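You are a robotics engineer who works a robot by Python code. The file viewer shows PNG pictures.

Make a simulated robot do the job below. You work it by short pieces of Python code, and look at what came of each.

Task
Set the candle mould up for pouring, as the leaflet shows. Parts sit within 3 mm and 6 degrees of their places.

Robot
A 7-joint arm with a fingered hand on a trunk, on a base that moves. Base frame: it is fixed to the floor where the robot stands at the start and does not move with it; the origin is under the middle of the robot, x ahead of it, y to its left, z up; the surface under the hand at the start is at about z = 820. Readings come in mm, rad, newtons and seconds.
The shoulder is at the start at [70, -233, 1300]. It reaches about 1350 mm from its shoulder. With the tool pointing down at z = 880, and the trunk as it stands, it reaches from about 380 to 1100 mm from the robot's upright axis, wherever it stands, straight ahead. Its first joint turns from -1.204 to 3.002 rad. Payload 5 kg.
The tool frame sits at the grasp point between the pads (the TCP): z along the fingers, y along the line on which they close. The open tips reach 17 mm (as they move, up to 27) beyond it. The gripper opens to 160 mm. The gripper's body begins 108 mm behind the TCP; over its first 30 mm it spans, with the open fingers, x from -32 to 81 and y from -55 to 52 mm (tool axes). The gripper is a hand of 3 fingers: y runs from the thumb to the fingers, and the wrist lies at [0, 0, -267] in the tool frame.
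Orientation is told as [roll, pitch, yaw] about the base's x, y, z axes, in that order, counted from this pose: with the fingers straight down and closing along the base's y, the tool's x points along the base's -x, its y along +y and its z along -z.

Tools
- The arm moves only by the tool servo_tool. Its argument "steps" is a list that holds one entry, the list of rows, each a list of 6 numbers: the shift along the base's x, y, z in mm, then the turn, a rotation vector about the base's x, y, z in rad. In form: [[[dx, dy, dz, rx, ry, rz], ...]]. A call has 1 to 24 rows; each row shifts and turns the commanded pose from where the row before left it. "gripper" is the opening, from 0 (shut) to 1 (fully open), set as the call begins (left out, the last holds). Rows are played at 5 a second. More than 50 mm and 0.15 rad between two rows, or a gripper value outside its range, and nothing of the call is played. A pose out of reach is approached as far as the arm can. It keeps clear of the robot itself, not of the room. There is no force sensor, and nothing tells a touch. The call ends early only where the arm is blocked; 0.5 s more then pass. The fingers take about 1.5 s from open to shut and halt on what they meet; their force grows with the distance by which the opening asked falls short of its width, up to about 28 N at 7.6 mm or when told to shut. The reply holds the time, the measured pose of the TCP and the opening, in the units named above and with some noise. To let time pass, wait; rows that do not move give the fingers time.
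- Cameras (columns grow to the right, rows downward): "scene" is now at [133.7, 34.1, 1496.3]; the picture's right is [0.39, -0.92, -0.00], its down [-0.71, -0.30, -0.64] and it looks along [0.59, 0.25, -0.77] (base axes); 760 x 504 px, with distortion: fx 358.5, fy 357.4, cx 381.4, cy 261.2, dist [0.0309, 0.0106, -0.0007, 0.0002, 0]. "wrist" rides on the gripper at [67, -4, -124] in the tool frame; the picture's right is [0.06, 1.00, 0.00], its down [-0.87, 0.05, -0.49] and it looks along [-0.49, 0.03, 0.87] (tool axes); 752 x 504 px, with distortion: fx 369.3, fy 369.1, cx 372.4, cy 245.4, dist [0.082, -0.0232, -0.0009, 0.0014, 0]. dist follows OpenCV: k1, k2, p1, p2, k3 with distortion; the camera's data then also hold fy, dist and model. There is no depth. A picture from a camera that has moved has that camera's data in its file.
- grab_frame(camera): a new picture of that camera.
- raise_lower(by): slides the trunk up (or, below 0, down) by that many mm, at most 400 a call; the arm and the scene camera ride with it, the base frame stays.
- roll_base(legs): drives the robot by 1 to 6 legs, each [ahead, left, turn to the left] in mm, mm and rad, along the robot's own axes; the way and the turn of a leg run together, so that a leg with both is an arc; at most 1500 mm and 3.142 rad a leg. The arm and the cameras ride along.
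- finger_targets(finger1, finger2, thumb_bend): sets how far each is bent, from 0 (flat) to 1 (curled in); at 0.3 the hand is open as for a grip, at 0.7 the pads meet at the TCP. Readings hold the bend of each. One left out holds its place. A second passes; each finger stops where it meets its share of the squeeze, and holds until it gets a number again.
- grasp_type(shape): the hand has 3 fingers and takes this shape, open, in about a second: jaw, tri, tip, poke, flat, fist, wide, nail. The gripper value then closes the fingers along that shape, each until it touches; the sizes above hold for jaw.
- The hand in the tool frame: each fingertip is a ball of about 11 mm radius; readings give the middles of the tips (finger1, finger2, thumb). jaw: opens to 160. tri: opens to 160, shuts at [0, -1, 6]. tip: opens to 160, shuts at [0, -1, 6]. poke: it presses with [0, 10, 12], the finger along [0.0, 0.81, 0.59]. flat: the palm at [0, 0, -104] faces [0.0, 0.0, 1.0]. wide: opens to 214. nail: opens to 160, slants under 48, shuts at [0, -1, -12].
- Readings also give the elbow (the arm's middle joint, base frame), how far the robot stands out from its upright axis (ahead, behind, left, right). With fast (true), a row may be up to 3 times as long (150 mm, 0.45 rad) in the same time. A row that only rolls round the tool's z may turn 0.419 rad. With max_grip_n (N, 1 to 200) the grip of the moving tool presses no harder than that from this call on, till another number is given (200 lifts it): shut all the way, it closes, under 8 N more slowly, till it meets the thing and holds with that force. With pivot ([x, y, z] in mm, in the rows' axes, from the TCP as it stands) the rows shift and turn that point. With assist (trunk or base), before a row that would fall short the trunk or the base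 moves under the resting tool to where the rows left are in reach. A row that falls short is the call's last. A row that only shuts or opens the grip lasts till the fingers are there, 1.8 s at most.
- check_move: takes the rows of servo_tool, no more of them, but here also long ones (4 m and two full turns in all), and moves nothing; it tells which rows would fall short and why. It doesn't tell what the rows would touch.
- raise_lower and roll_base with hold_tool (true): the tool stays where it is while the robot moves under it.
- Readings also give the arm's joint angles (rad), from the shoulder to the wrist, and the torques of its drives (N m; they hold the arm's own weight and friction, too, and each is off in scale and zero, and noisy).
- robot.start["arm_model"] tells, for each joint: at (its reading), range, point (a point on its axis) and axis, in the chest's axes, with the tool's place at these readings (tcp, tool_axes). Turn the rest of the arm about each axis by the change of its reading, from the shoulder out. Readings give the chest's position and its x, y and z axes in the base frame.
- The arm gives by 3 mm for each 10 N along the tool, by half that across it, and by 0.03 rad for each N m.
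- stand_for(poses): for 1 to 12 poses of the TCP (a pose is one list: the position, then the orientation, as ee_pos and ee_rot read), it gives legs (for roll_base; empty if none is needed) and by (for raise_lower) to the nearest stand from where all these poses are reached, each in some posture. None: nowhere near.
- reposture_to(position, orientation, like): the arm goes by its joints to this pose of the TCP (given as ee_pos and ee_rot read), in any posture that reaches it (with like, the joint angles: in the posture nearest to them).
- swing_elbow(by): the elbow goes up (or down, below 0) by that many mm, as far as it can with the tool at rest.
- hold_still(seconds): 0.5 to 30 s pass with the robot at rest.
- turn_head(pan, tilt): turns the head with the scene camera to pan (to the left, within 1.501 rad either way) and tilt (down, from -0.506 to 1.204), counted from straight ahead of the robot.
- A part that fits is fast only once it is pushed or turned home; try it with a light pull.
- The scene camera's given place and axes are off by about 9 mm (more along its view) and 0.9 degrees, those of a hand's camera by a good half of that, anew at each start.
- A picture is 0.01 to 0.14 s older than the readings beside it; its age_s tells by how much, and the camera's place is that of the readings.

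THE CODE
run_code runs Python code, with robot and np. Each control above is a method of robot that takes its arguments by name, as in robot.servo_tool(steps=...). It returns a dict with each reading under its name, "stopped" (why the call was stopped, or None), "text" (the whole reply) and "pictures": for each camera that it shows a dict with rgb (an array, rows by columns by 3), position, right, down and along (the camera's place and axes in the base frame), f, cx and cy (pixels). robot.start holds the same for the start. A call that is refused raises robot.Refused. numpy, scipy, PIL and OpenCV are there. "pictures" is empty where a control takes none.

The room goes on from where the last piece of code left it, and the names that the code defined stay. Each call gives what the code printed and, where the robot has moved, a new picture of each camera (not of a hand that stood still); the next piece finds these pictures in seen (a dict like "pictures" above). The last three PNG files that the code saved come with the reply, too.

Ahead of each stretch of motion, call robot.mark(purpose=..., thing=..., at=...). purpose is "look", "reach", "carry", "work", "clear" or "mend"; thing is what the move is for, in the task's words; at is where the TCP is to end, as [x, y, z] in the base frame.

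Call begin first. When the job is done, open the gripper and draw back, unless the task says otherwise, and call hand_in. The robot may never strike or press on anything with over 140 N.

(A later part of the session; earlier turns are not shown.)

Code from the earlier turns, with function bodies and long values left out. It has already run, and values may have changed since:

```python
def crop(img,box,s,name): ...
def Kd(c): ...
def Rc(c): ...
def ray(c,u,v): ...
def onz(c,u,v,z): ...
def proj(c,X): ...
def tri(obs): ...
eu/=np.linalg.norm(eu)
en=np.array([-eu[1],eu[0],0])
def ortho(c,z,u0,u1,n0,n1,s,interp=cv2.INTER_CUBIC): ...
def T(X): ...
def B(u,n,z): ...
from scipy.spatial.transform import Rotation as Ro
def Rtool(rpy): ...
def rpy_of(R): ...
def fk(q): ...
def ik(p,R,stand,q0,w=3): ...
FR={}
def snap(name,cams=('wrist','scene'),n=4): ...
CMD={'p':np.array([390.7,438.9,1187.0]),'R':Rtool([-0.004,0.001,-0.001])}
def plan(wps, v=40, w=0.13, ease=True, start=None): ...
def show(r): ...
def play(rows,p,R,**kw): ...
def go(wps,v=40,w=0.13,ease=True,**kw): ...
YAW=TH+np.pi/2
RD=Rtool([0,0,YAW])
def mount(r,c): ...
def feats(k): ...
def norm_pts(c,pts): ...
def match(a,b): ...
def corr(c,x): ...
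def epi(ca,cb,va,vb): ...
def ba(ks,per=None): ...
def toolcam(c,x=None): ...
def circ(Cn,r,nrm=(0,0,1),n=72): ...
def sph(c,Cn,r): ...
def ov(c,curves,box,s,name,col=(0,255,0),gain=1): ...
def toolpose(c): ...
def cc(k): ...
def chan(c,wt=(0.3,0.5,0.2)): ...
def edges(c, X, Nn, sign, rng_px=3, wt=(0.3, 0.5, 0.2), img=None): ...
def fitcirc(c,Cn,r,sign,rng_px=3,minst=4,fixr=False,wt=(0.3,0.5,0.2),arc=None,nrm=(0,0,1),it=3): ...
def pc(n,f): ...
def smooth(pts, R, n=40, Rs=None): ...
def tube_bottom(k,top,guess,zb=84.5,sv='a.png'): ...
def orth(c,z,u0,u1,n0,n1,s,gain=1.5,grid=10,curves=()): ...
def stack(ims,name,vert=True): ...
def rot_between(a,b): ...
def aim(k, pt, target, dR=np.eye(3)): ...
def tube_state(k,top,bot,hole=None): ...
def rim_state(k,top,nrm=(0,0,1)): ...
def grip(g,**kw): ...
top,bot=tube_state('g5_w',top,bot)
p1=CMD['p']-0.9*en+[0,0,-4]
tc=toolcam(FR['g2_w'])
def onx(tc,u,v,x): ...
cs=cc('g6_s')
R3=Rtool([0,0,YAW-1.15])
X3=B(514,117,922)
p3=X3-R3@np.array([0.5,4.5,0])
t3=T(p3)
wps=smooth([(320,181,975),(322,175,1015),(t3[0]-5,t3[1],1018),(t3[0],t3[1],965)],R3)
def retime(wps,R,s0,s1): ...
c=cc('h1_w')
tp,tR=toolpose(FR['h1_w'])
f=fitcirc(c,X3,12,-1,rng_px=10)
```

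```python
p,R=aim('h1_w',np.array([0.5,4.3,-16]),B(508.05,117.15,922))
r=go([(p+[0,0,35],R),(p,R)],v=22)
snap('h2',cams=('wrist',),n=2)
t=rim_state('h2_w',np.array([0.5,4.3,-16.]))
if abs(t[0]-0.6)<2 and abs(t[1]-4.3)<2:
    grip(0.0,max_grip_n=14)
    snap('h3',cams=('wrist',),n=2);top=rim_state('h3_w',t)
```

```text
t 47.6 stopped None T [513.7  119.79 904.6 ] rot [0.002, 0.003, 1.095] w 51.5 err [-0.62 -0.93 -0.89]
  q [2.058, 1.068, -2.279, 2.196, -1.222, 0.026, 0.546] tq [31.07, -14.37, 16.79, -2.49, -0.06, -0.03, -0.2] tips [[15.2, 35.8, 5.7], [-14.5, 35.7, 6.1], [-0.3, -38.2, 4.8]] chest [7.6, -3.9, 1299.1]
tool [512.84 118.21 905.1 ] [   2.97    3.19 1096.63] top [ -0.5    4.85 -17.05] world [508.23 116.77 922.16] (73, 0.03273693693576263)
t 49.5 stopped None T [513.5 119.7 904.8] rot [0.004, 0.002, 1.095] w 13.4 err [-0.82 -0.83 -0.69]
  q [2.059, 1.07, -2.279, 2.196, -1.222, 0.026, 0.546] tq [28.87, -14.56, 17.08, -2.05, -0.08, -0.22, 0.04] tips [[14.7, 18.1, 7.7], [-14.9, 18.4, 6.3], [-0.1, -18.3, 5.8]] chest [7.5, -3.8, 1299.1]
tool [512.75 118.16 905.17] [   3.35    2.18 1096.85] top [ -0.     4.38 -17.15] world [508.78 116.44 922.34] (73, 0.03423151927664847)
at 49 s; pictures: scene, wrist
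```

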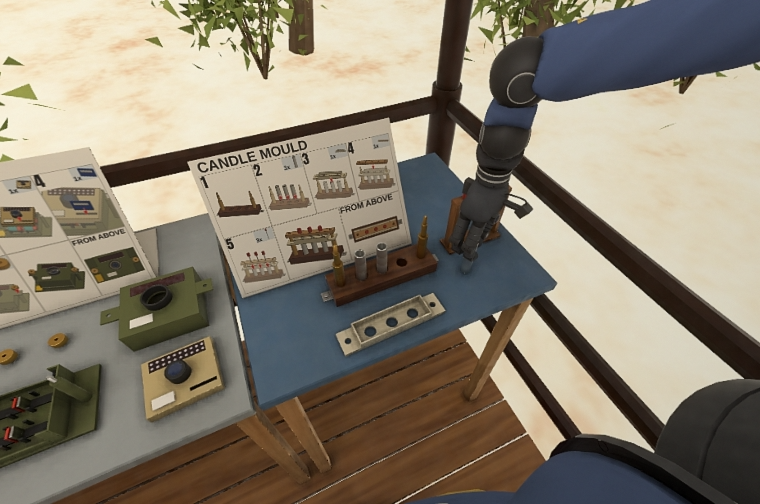

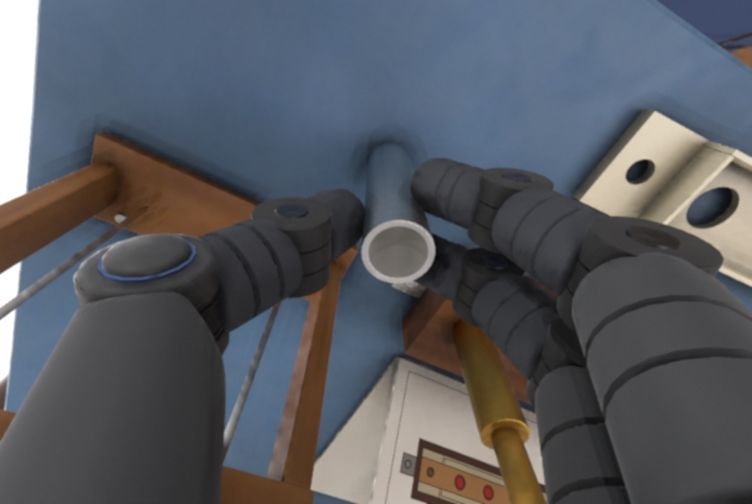

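```python
robot.mark(purpose="carry",thing="mould tube",at=B(371,182,910).tolist())
wps=smooth([(513,118,965),(450,92,972),(371,100,972),(371,182,965)],RD)
r=go(retime(wps,RD,0.18,0.75),v=32)
r=robot.hold_still(seconds=0.5)
snap('h4');top,bot=tube_state('h4_w',top,np.array([0.5,2,83]))
stack([orth(cc('h4_w'),853,340,450,135,215,8,curves=[circ(B(u,177,853),15.2) for u in (371.3,)]+[circ(B(421.3,177,853),11)])],'b.png')
```

```text
t 52.8 stopped None T [370.66 180.41 964.5 ] rot [0.005, -0.006, 2.242] w 13.1 err [-1.46 -0.73 -0.5 ]
  q [2.066, 0.773, -2.176, 2.164, -1.176, 0.157, -0.333] tq [37.12, -8.36, 17.62, -3.38, -0.2, -0.3, -0.06] tips [[15.4, 17.6, 5.7], [-14.9, 17.4, 6.1], [-0.4, -16.3, 5.5]] chest [7.6, -2.1, 1300.1]
tool [369.58 179.56 965.47] [   3.56   -6.72 2241.88] top [ -1.51   6.5  -16.13] r 11.88244331463851 10.016727208893318
bottom [ 3.42  3.51 83.87] 51 0.05757146581440509
bottom world [372.41 175.73 881.59] top [368.13 173.13 981.63]
at 53 s; pictures: scene, wrist, a.png, b.png
```

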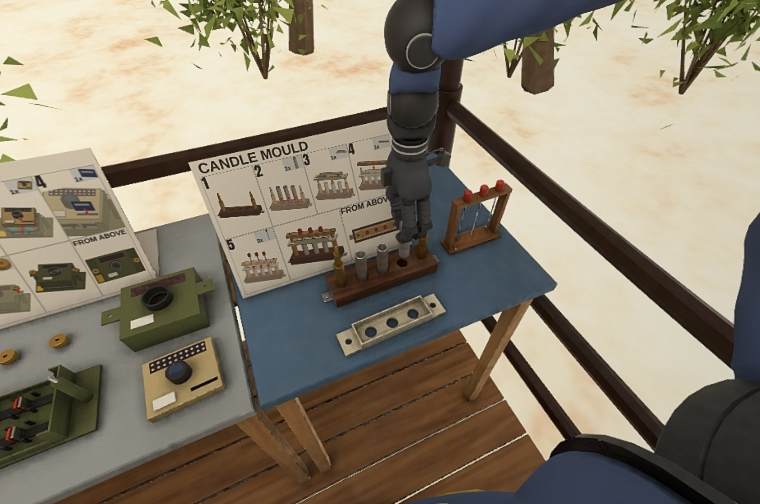

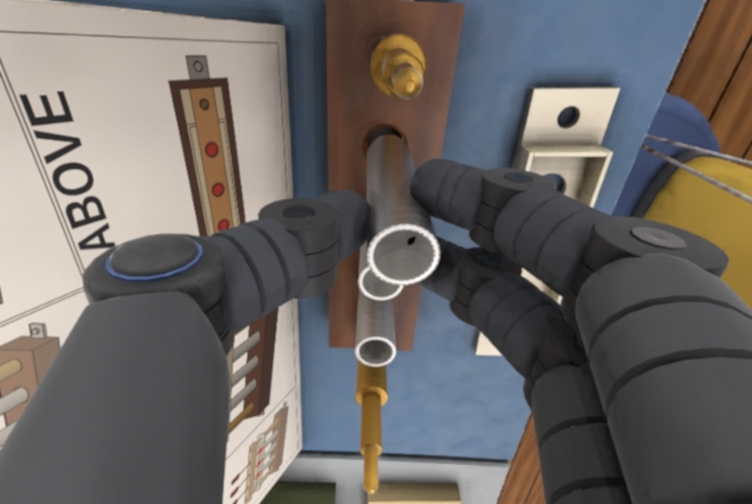

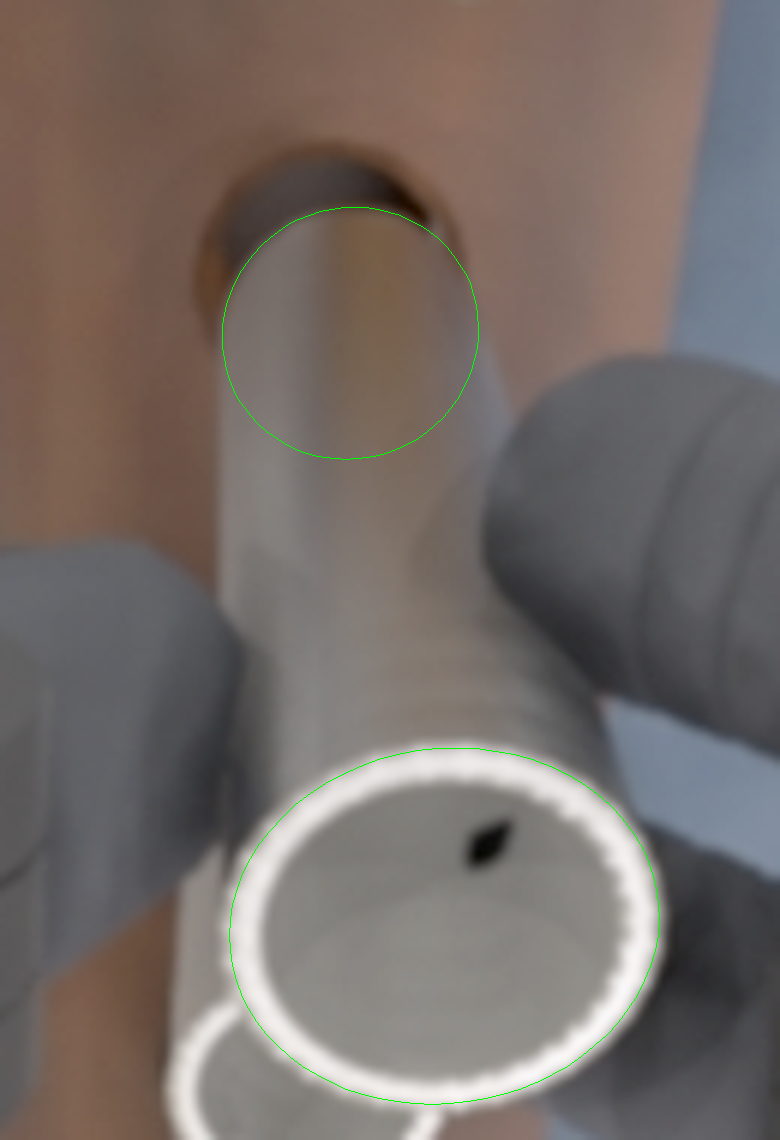

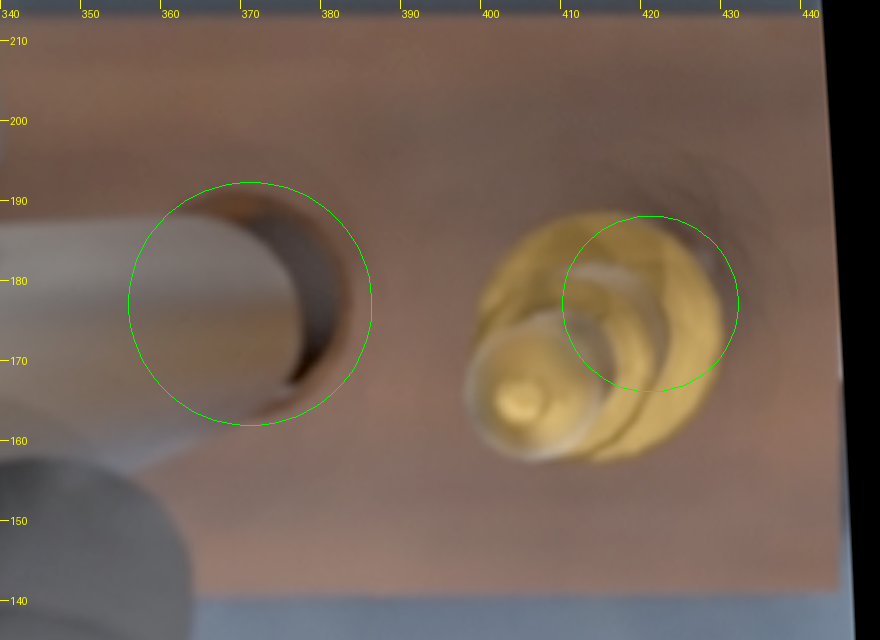

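```python
tp,tR=toolpose(FR['h4_w'])
dR=rot_between(tR@(bot-top),[0,0,-1])
p,R=aim('h4_w',bot,B(370.5,177,859),dR)
r=go([(p,R)],v=10)
snap('h5');top,bot=tube_state('h5_w',top,bot)
stack([orth(cc('h5_w'),853,340,450,135,215,8,curves=[circ(B(u,177,853),15.2) for u in (370.5,)])],'b.png')
```

```text
t 54.5 stopped None T [371.14 184.51 942.4 ] rot [0.03, -0.046, 2.246] w 13.1 err [-1.69  0.6   0.08]
  q [2.023, 0.789, -2.18, 2.128, -1.147, 0.166, -0.38] tq [36.34, -7.89, 16.67, -5.09, -0.12, -0.12, -0.08] tips [[15.4, 17.6, 5.7], [-14.9, 17.4, 6.1], [-0.4, -16.3, 5.5]] chest [7.6, -2.4, 1300.2]
tool [371.65 182.54 943.1 ] [  34.02  -45.9  2246.47] top [ -0.38   6.15 -18.11] r 12.260769281399405 10.257287257312214
bottom [ 3.61  3.6  81.89] 41 0.14063295146687693
bottom world [371.48 176.15 861.31] top [372.09 177.01 961.41]
at 54 s; pictures: scene, wrist, a.png, b.png
```

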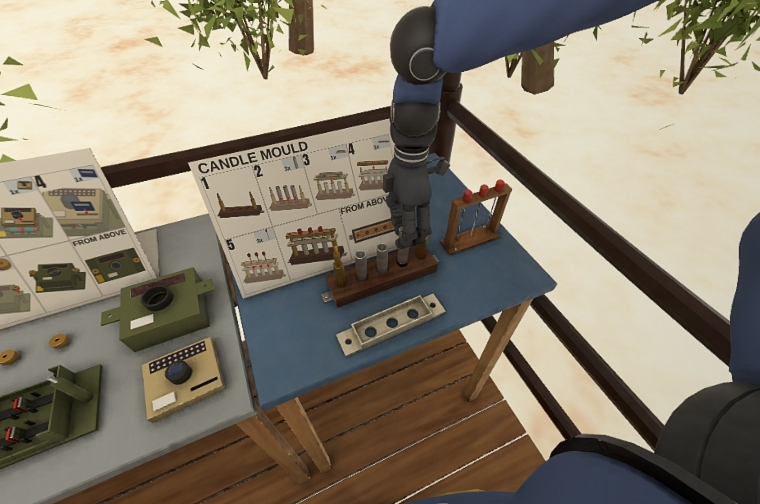

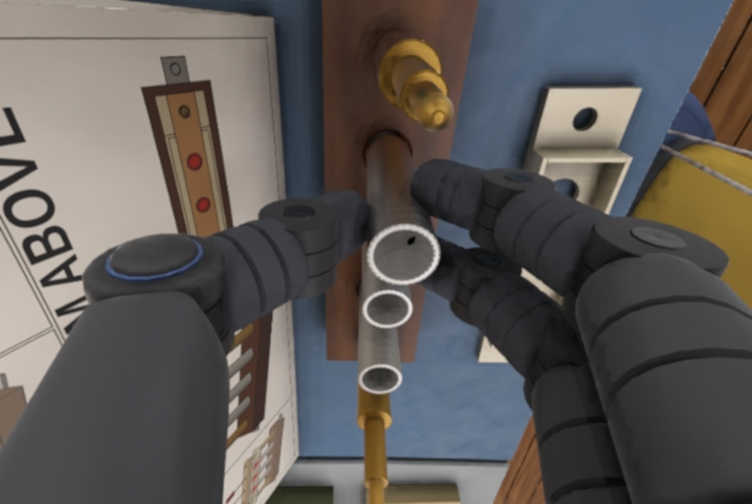

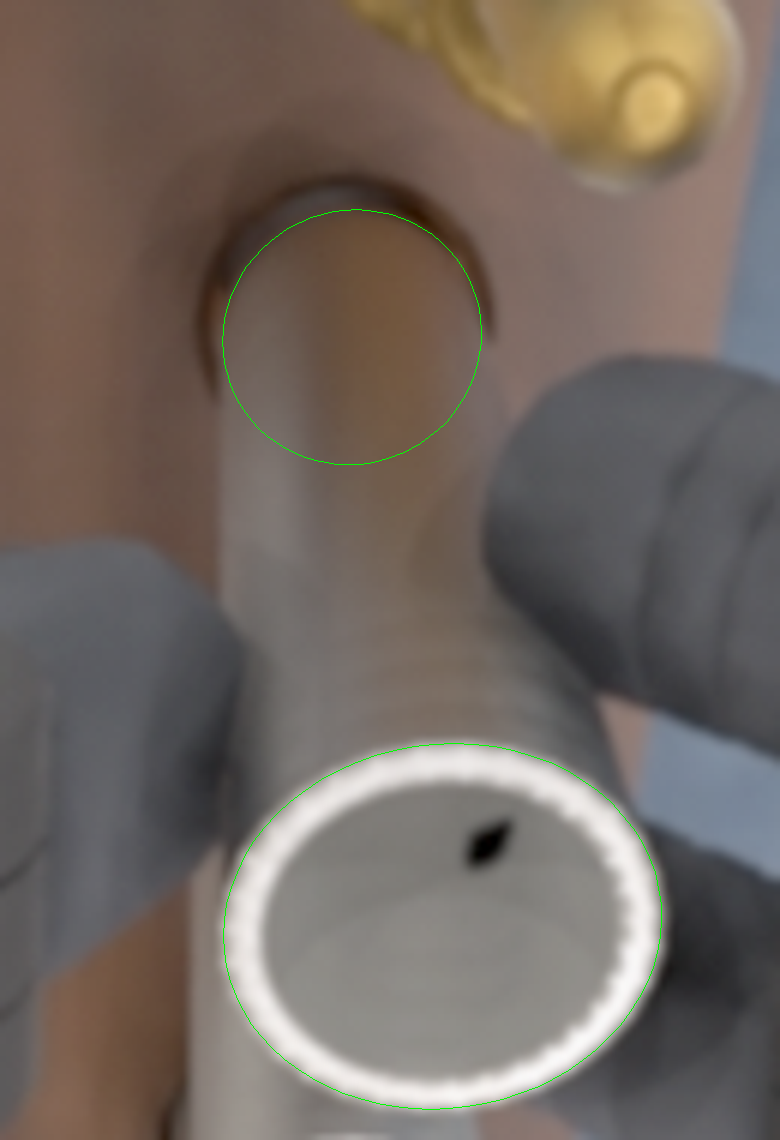

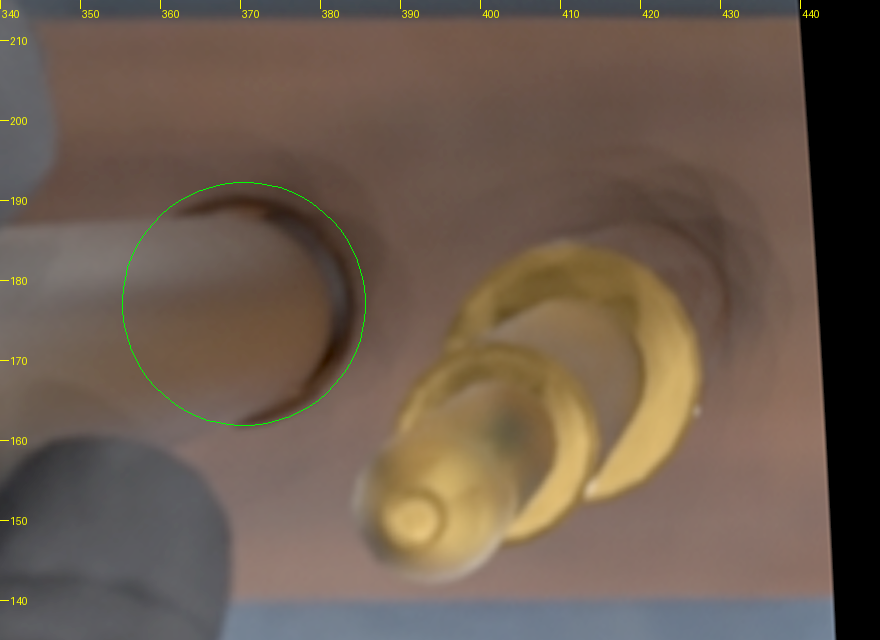

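```python
p1=CMD['p']-0.5*eu+0.3*en+[0,0,-4]
r=go([(p1,CMD['R']),(p1+[0,0,-31.5],CMD['R'])],v=5)
snap('h6',n=2);rim_state('h6_w',top,bot-top)
# tray measurement from the pictures so far
stack([orth(cc(k),824,160,430,10,110,5,grid=20,gain=1.0) for k in ('g4_w','h4_w','h6_s')],'a.png')
```

```text
t 56.6 stopped None T [371.05 185.36 908.8 ] rot [0.03, -0.046, 2.246] w 13.4 err [-1.01  0.63  1.98]
  q [1.981, 0.778, -2.199, 2.114, -1.114, 0.122, -0.389] tq [34.22, -6.6, 13.58, -4.23, -0.21, -0.59, -0.04] tips [[15.4, 17.6, 5.7], [-14.9, 17.4, 6.1], [-0.3, -16.1, 4.2]] chest [6.5, -1.7, 1298.7]
tool [371.26 183.57 910.34] [  33.58  -46.48 2245.23] top [ -0.24   5.99 -19.06] world [371.89 178.22 929.58] (73, 0.06830372515873862)
at 57 s; pictures: scene, wrist, a.png
```

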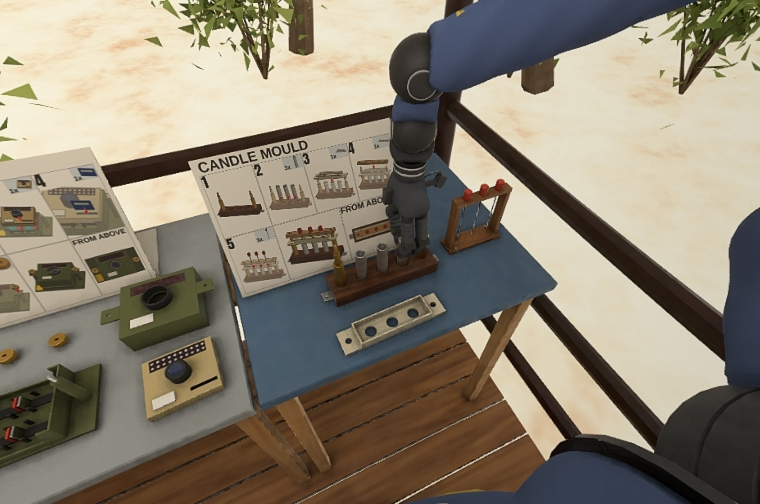

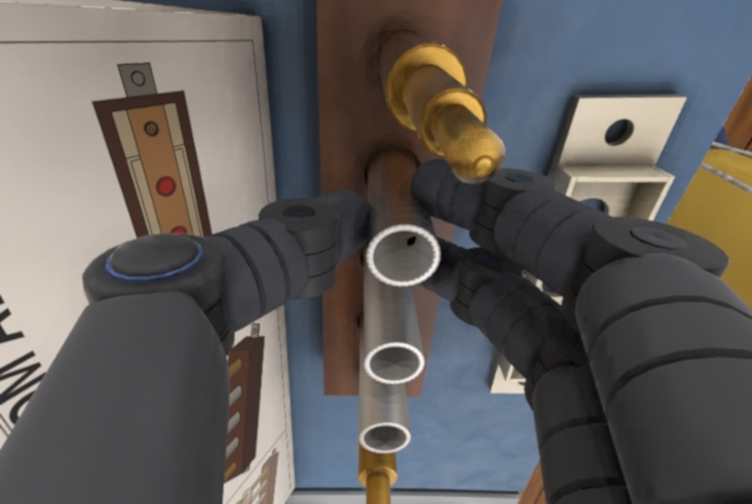

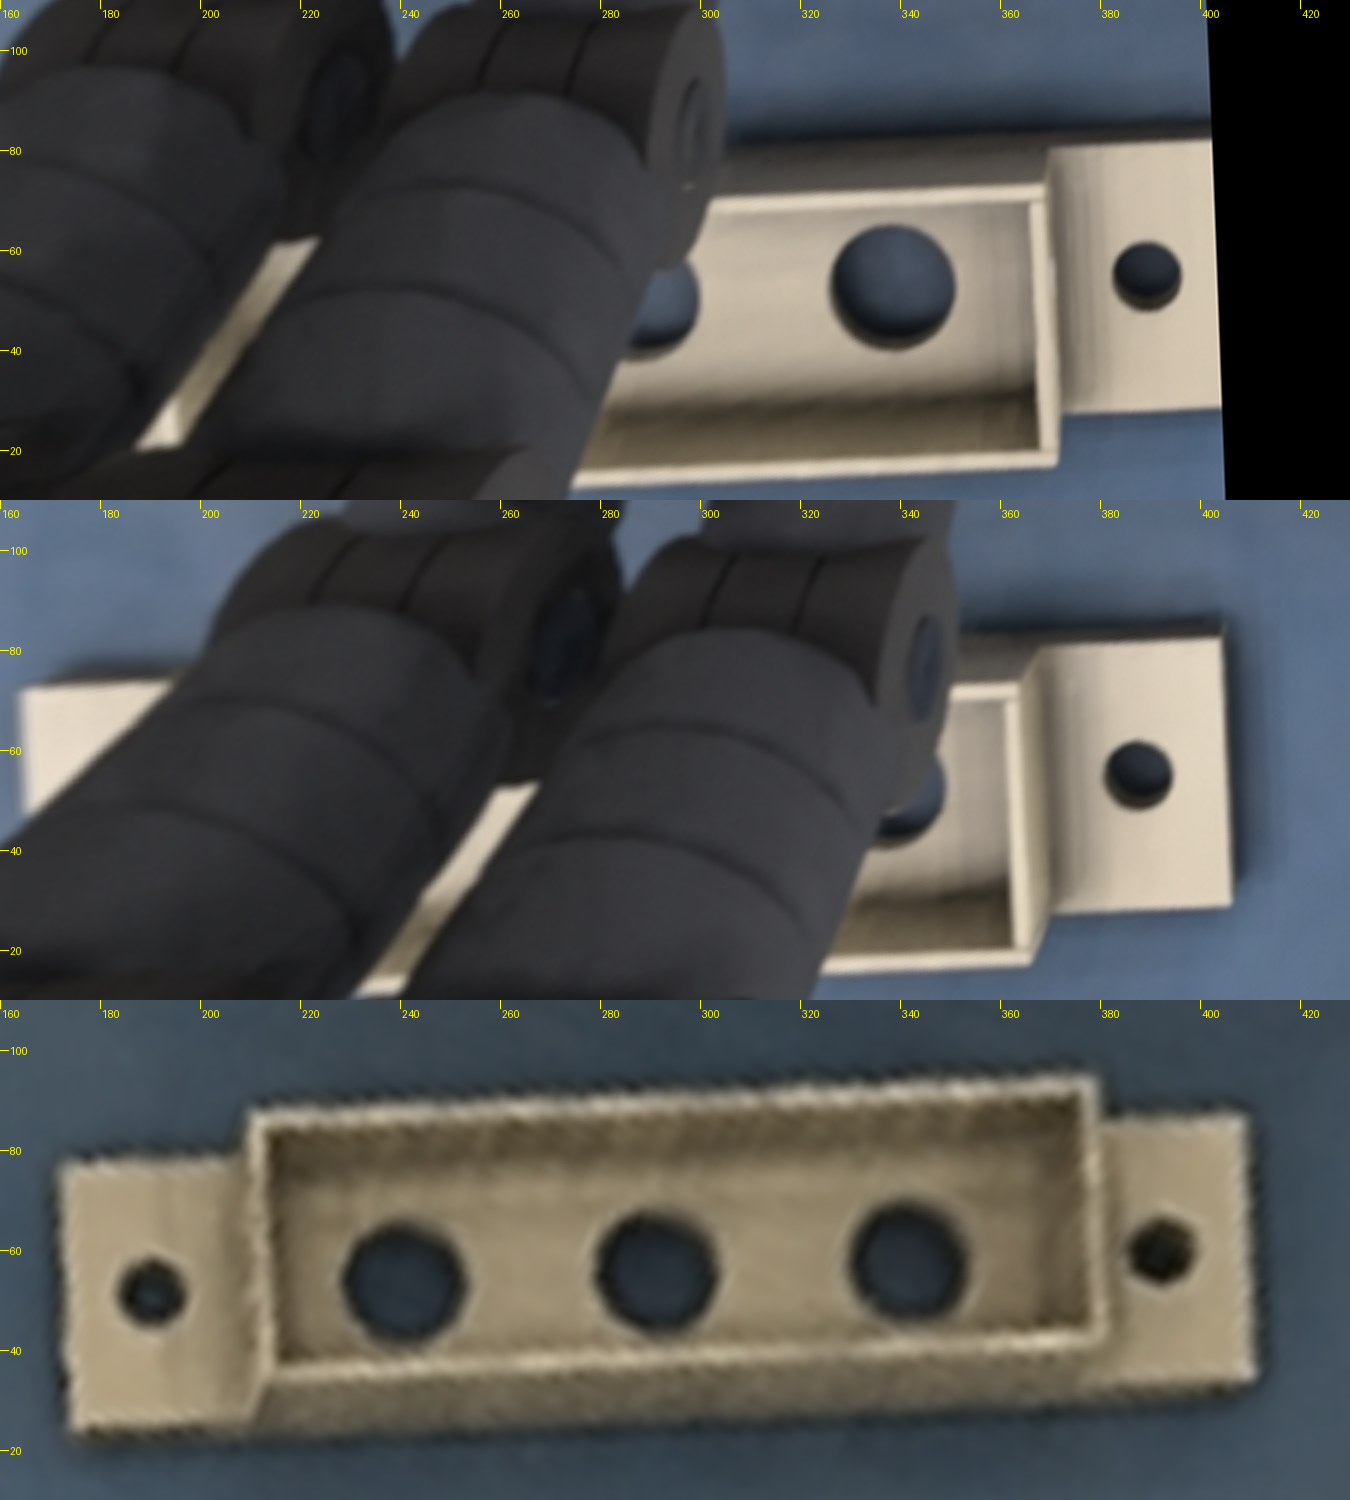

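```python
robot.mark(purpose="clear",thing="mould tube",at=B(372,184,975).tolist())
grip(0.30)
RT=Rtool([0,0,YAW+0.038])
robot.mark(purpose="reach",thing="pouring tray",at=B(289,55,843).tolist())
wps=smooth([(372,185,968),(365,160,985),(290,56,975),(290,56,895)],RT)
r=go(retime(wps,RT,0.15,0.9),v=34,gripper=0.47)
snap('t1')
tp,tR=toolpose(FR['t1_w']);print('tool',T(tp),rpy_of(tR)*1000)
stack([orth(cc(k),827,160,430,10,110,5,grid=20,gain=1.0) for k in ('t1_w','h1_w','h4_w')],'a.png')
```

```text
t 58.0 stopped None T [371.41 184.68 906.  ] rot [0.03, -0.046, 2.246] w 48.2 err [-1.31 -0.07 -0.82]
  q [1.977, 0.78, -2.201, 2.115, -1.112, 0.119, -0.389] tq [38.36, -7.85, 17.84, -3.1, -0.09, 0.0, -0.24] tips [[15.5, 34.3, 6.2], [-15.1, 34.7, 6.7], [0.4, -35.1, 5.5]] chest [7.4, -1.6, 1298.1]
t 60.2 stopped None T [291.01  55.66 893.7 ] rot [0.008, -0.007, 2.28] w 73.9 err [ 0.37 -1.   -1.3 ]
  q [1.93, 0.672, -2.164, 2.417, -1.121, -0.07, -0.042] tq [36.07, -5.41, 14.58, 0.13, -0.18, -0.05, 0.04] tips [[15.8, 47.1, 5.8], [-14.8, 48.2, 6.7], [0.0, -49.2, 5.0]] chest [9.0, -0.7, 1301.8]
tool [290.32  54.21 894.23] [   8.14   -7.02 2281.97]
at 61 s; pictures: scene, wrist, a.png
```

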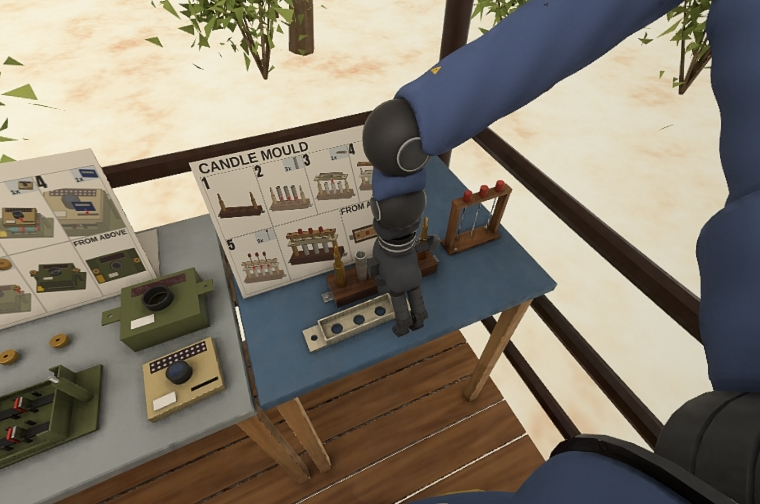

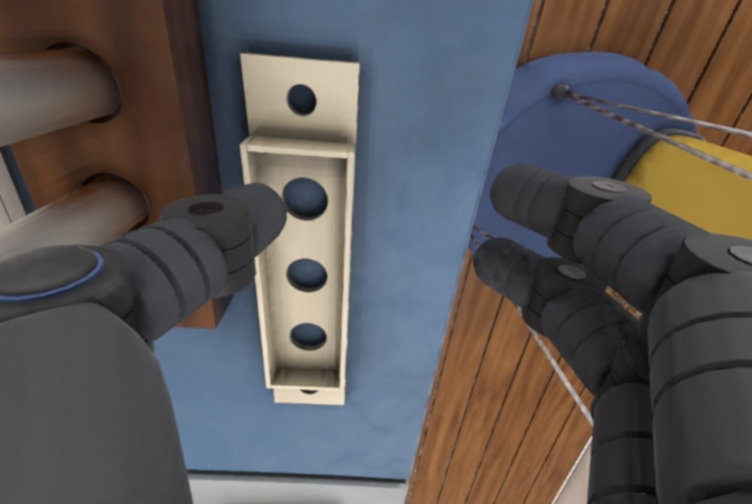

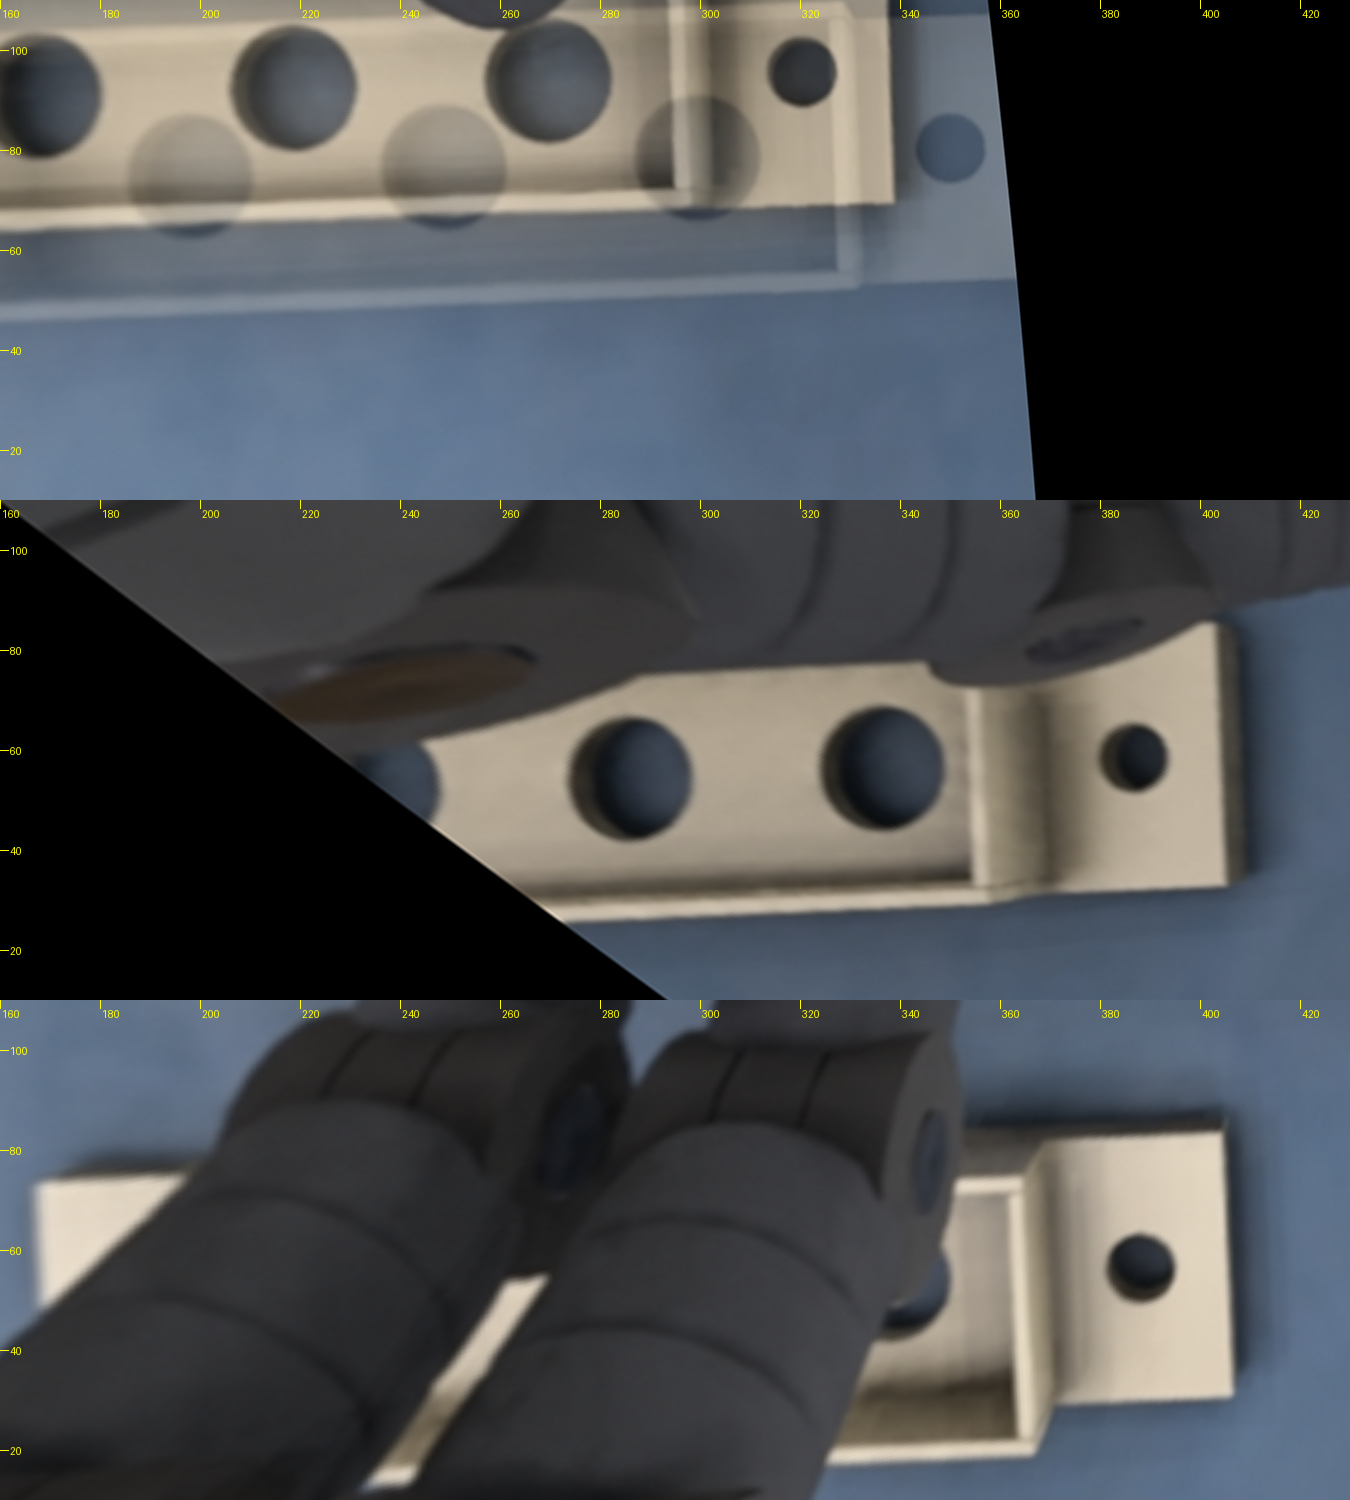

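```python
snap('t2')
r=robot.hold_still(seconds=0.5);show(r)
snap('t3')
print('change',np.abs(FR['t2_w']['rgb'].astype(float)-FR['t3_w']['rgb']).mean())
tp,tR=toolpose(FR['t3_w']);print('tool',T(tp),rpy_of(tR)*1000)
c=cc('t3_w')
for k in ('t2_w','t3_w'):
  for u,n,rr in [(168,91,12.5),(219,92.5,12.5),(270,94,12.5),(320,95.7,6.8)]:
    pc(k+'hole',fitcirc(cc(k),B(u,n,828),rr,1,rng_px=4))
stack([orth(cc(k),828,80,360,40,220,4,grid=20,gain=1.0) for k in ('t3_w','t3_s')],'a.png')
```

```text
t 61.0 stopped None T [290.7   55.92 893.6 ] rot [0.006, -0.008, 2.28] w 73.9 err [ 0.37 -0.6  -1.4 ]
  q [1.93, 0.672, -2.164, 2.416, -1.121, -0.072, -0.044] tq [35.26, -5.31, 14.66, -1.2, -0.18, -0.11, -0.09] tips [[15.8, 47.1, 5.8], [-14.8, 48.2, 6.7], [0.0, -49.2, 5.0]] chest [7.0, -1.3, 1301.7]
change 9.112805006754474
tool [290.05  54.29 894.11] [   8.01   -7.04 2282.43]
t2_whole [168.5   90.83 828.  ] r 12.43 n 73 res 0.07
t2_whole [219.11  92.45 828.  ] r 12.47 n 73 res 0.00
t2_whole [269.64  94.06 828.  ] r 12.51 n 65 res 0.06
t2_whole [320.1   95.69 828.  ] r 6.87 n 73 res 0.04
t3_whole [164.39  93.04 828.  ] r 10.75 n 48 res 0.30
t3_whole [215.01  95.16 828.  ] r 10.99 n 56 res 0.20
t3_whole [263.74  97.08 828.  ] r 12.52 n 57 res 0.05
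t3_whole [314.21  98.63 828.  ] r 6.91 n 73 res 0.04
at 61 s; pictures: scene, wrist, a.png
```

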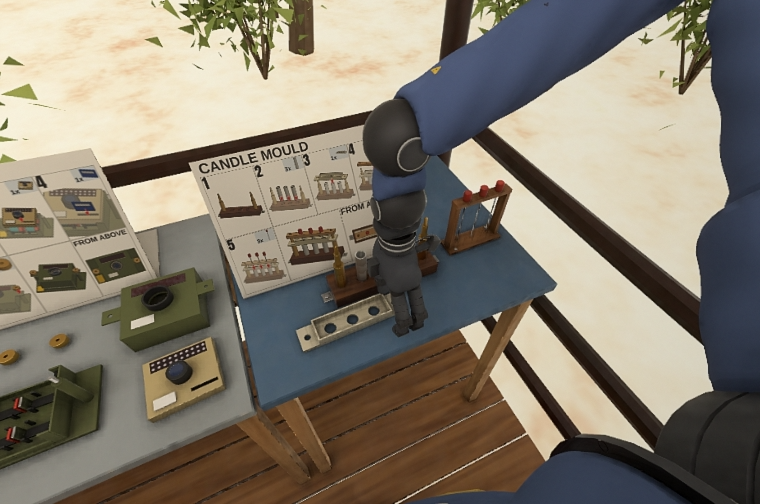

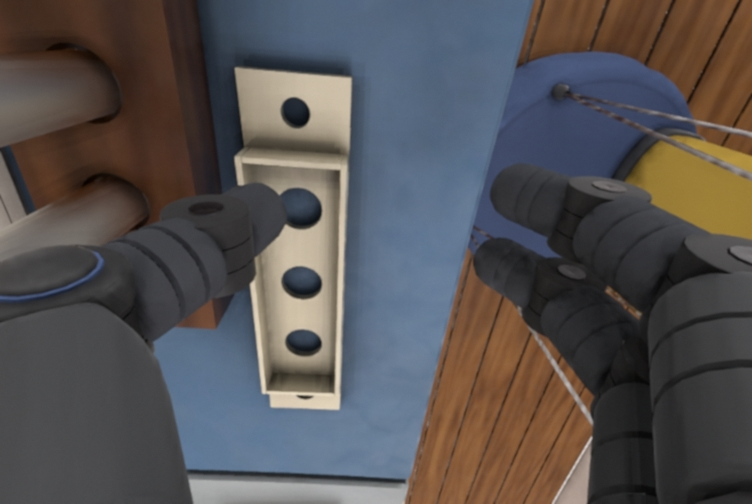

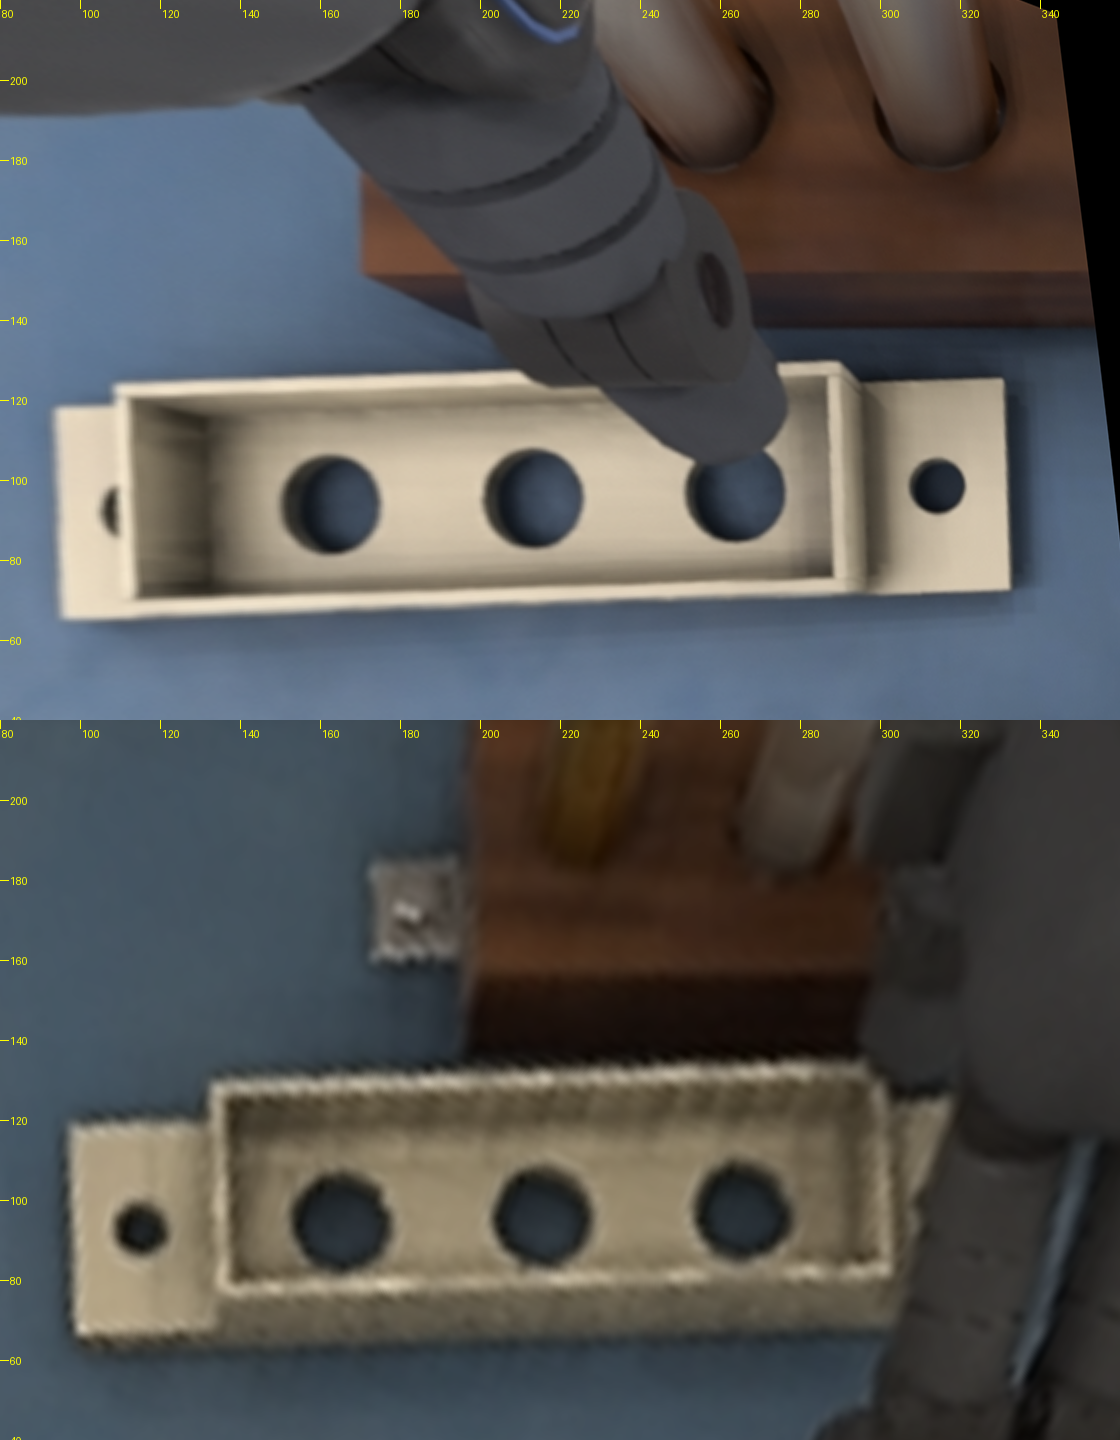

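```python
RT=Rtool([0,0,YAW+0.032+0.005])
robot.mark(purpose="reach",thing="pouring tray",at=B(179,95,843.5).tolist())
r=go(smooth([(179,58,895),(179,95.5,882)],RT),v=30,gripper=0.42)
snap('t4')
tp,tR=toolpose(FR['t4_w']);print('tool',T(tp),rpy_of(tR)*1000)
for u,n,rr in [(114.5,92.2,6.8),(164.4,93.8,12.5),(214.4,95.4,12.5)]:
    pc('hole',fitcirc(cc('t4_w'),B(u,n,830),rr,1,rng_px=5))
stack([orth(cc(k),830,80,360,40,220,4,grid=20,gain=1.0) for k in ('t4_w',)],'a.png')
```

```text
t 62.7 stopped None T [178.88  93.28 882.  ] rot [0.008, -0.004, 2.28] w 67.4 err [-1.8 -1.3  0. ]
  q [1.873, 0.431, -2.087, 2.288, -1.1, -0.033, 0.091] tq [39.59, -2.71, 15.99, -0.96, -0.15, -0.16, -0.24] tips [[15.3, 43.8, 5.9], [-14.1, 43.9, 6.7], [0.6, -45.0, 5.5]] chest [6.5, 0.2, 1300.3]
tool [179.7   93.12 882.27] [   9.37   -6.43 2281.46]
hole [116.6   92.35 830.  ] r 6.70 n 73 res 0.06
hole [166.45  93.89 830.  ] r 12.36 n 73 res 0.04
hole [216.33  95.4  830.  ] r 12.38 n 73 res 0.04
at 63 s; pictures: scene, wrist, a.png
```

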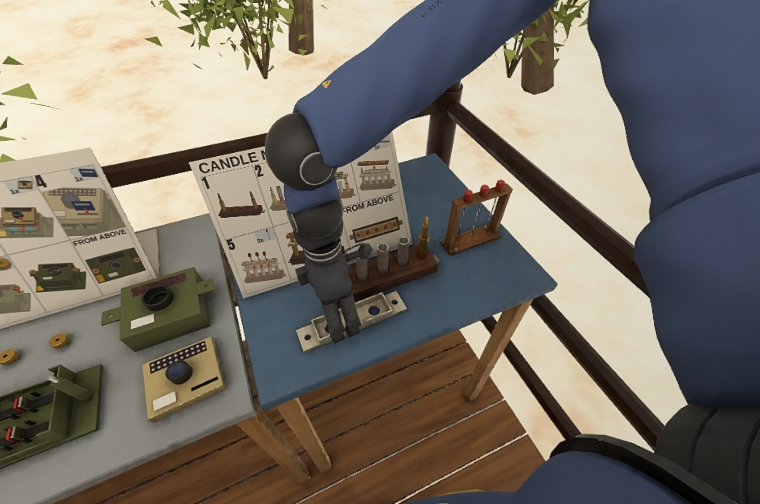

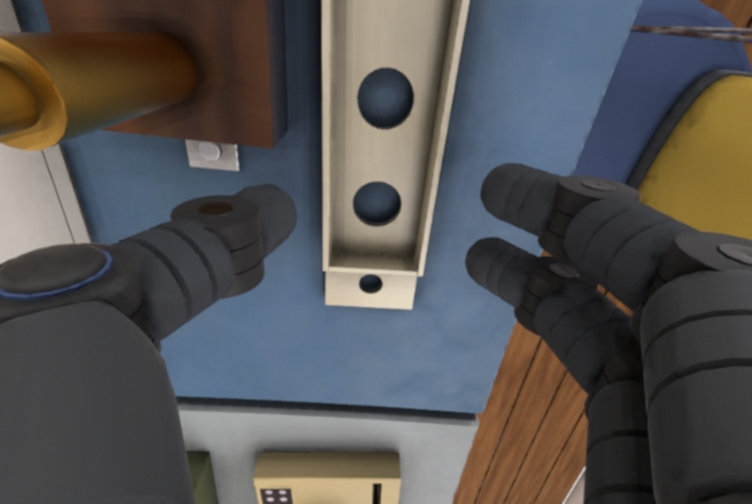

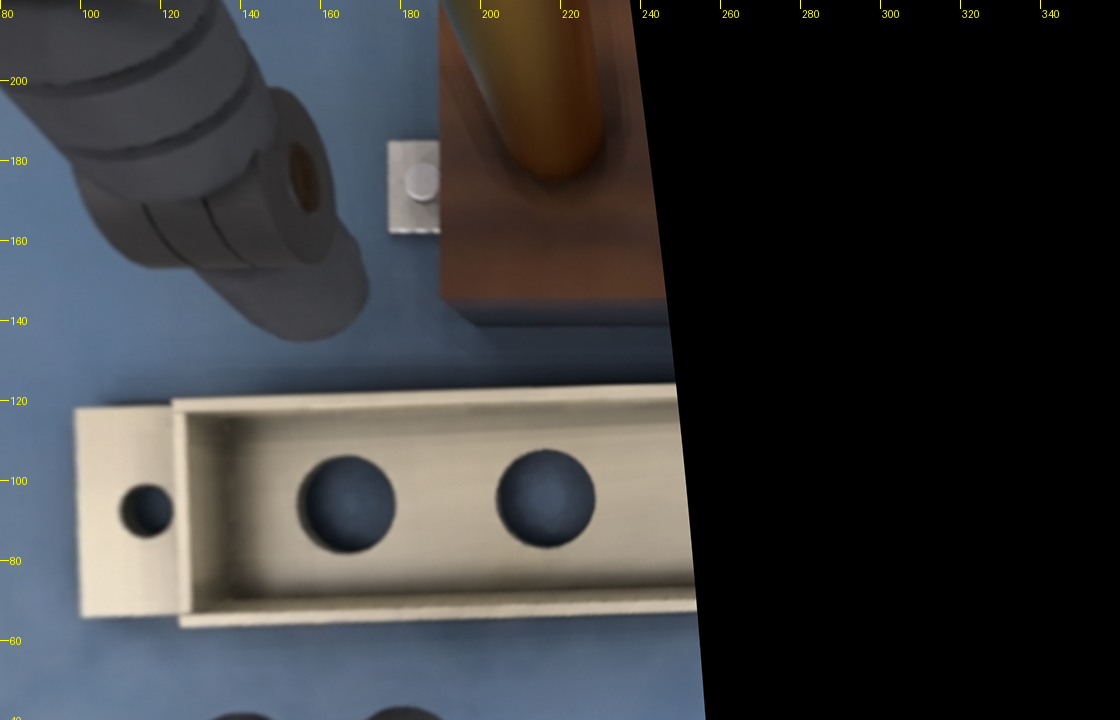

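```python
p=CMD['p']+1.1*en-0.3*eu;p[2]=843.5
r=go([(p,CMD['R'])],v=14)
snap('t5',cams=('wrist',),n=2)
tp,tR=toolpose(FR['t5_w']);print('tool',T(tp),rpy_of(tR)*1000)
hs=[fitcirc(cc('t5_w'),B(u,n,830),12.4,1,rng_px=6) for u,n in [(166.4,93.9),(216.3,95.4)]]
for h in hs: pc('hole',h);print(tR.T@(h[0]-tp))
if abs((tR.T@(hs[0][0]-tp))[1])<2.5 and abs(tp[2]-843.5)<3:
    grip(0.0,max_grip_n=24)
    snap('t6',n=2)
```

```text
t 63.9 stopped None T [177.32  97.24 843.9 ] rot [0.006, -0.007, 2.28] w 67.4 err [-0.37  1.47  0.4 ]
  q [1.815, 0.415, -2.124, 2.251, -1.075, -0.096, 0.063] tq [40.8, -1.81, 15.02, 1.01, -0.23, -0.22, -0.18] tips [[15.3, 43.8, 5.9], [-14.1, 43.9, 6.7], [0.6, -45.0, 5.5]] chest [7.7, 0.9, 1300.8]
tool [178.26  96.32 843.47] [   8.87   -7.82 2278.32]
hole [166.17  93.91 830.  ] r 12.39 n 73 res 0.03
[-12.06   1.93  13.58]
hole [215.95  95.25 830.  ] r 12.42 n 73 res 0.04
[37.74  2.04 13.19]
t 65.7 stopped None T [177.16  96.72 843.4 ] rot [0.006, -0.007, 2.28] w 46.4 err [-0.87  1.27 -0.1 ]
  q [1.813, 0.415, -2.124, 2.253, -1.075, -0.098, 0.065] tq [40.79, -0.65, 17.71, -1.1, -0.02, -0.27, -0.06] tips [[14.7, 33.8, 5.7], [-15.5, 33.8, 6.1], [-0.3, -33.3, 3.6]] chest [7.7, 1.0, 1300.7]
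at 66 s; pictures: scene, wrist
```

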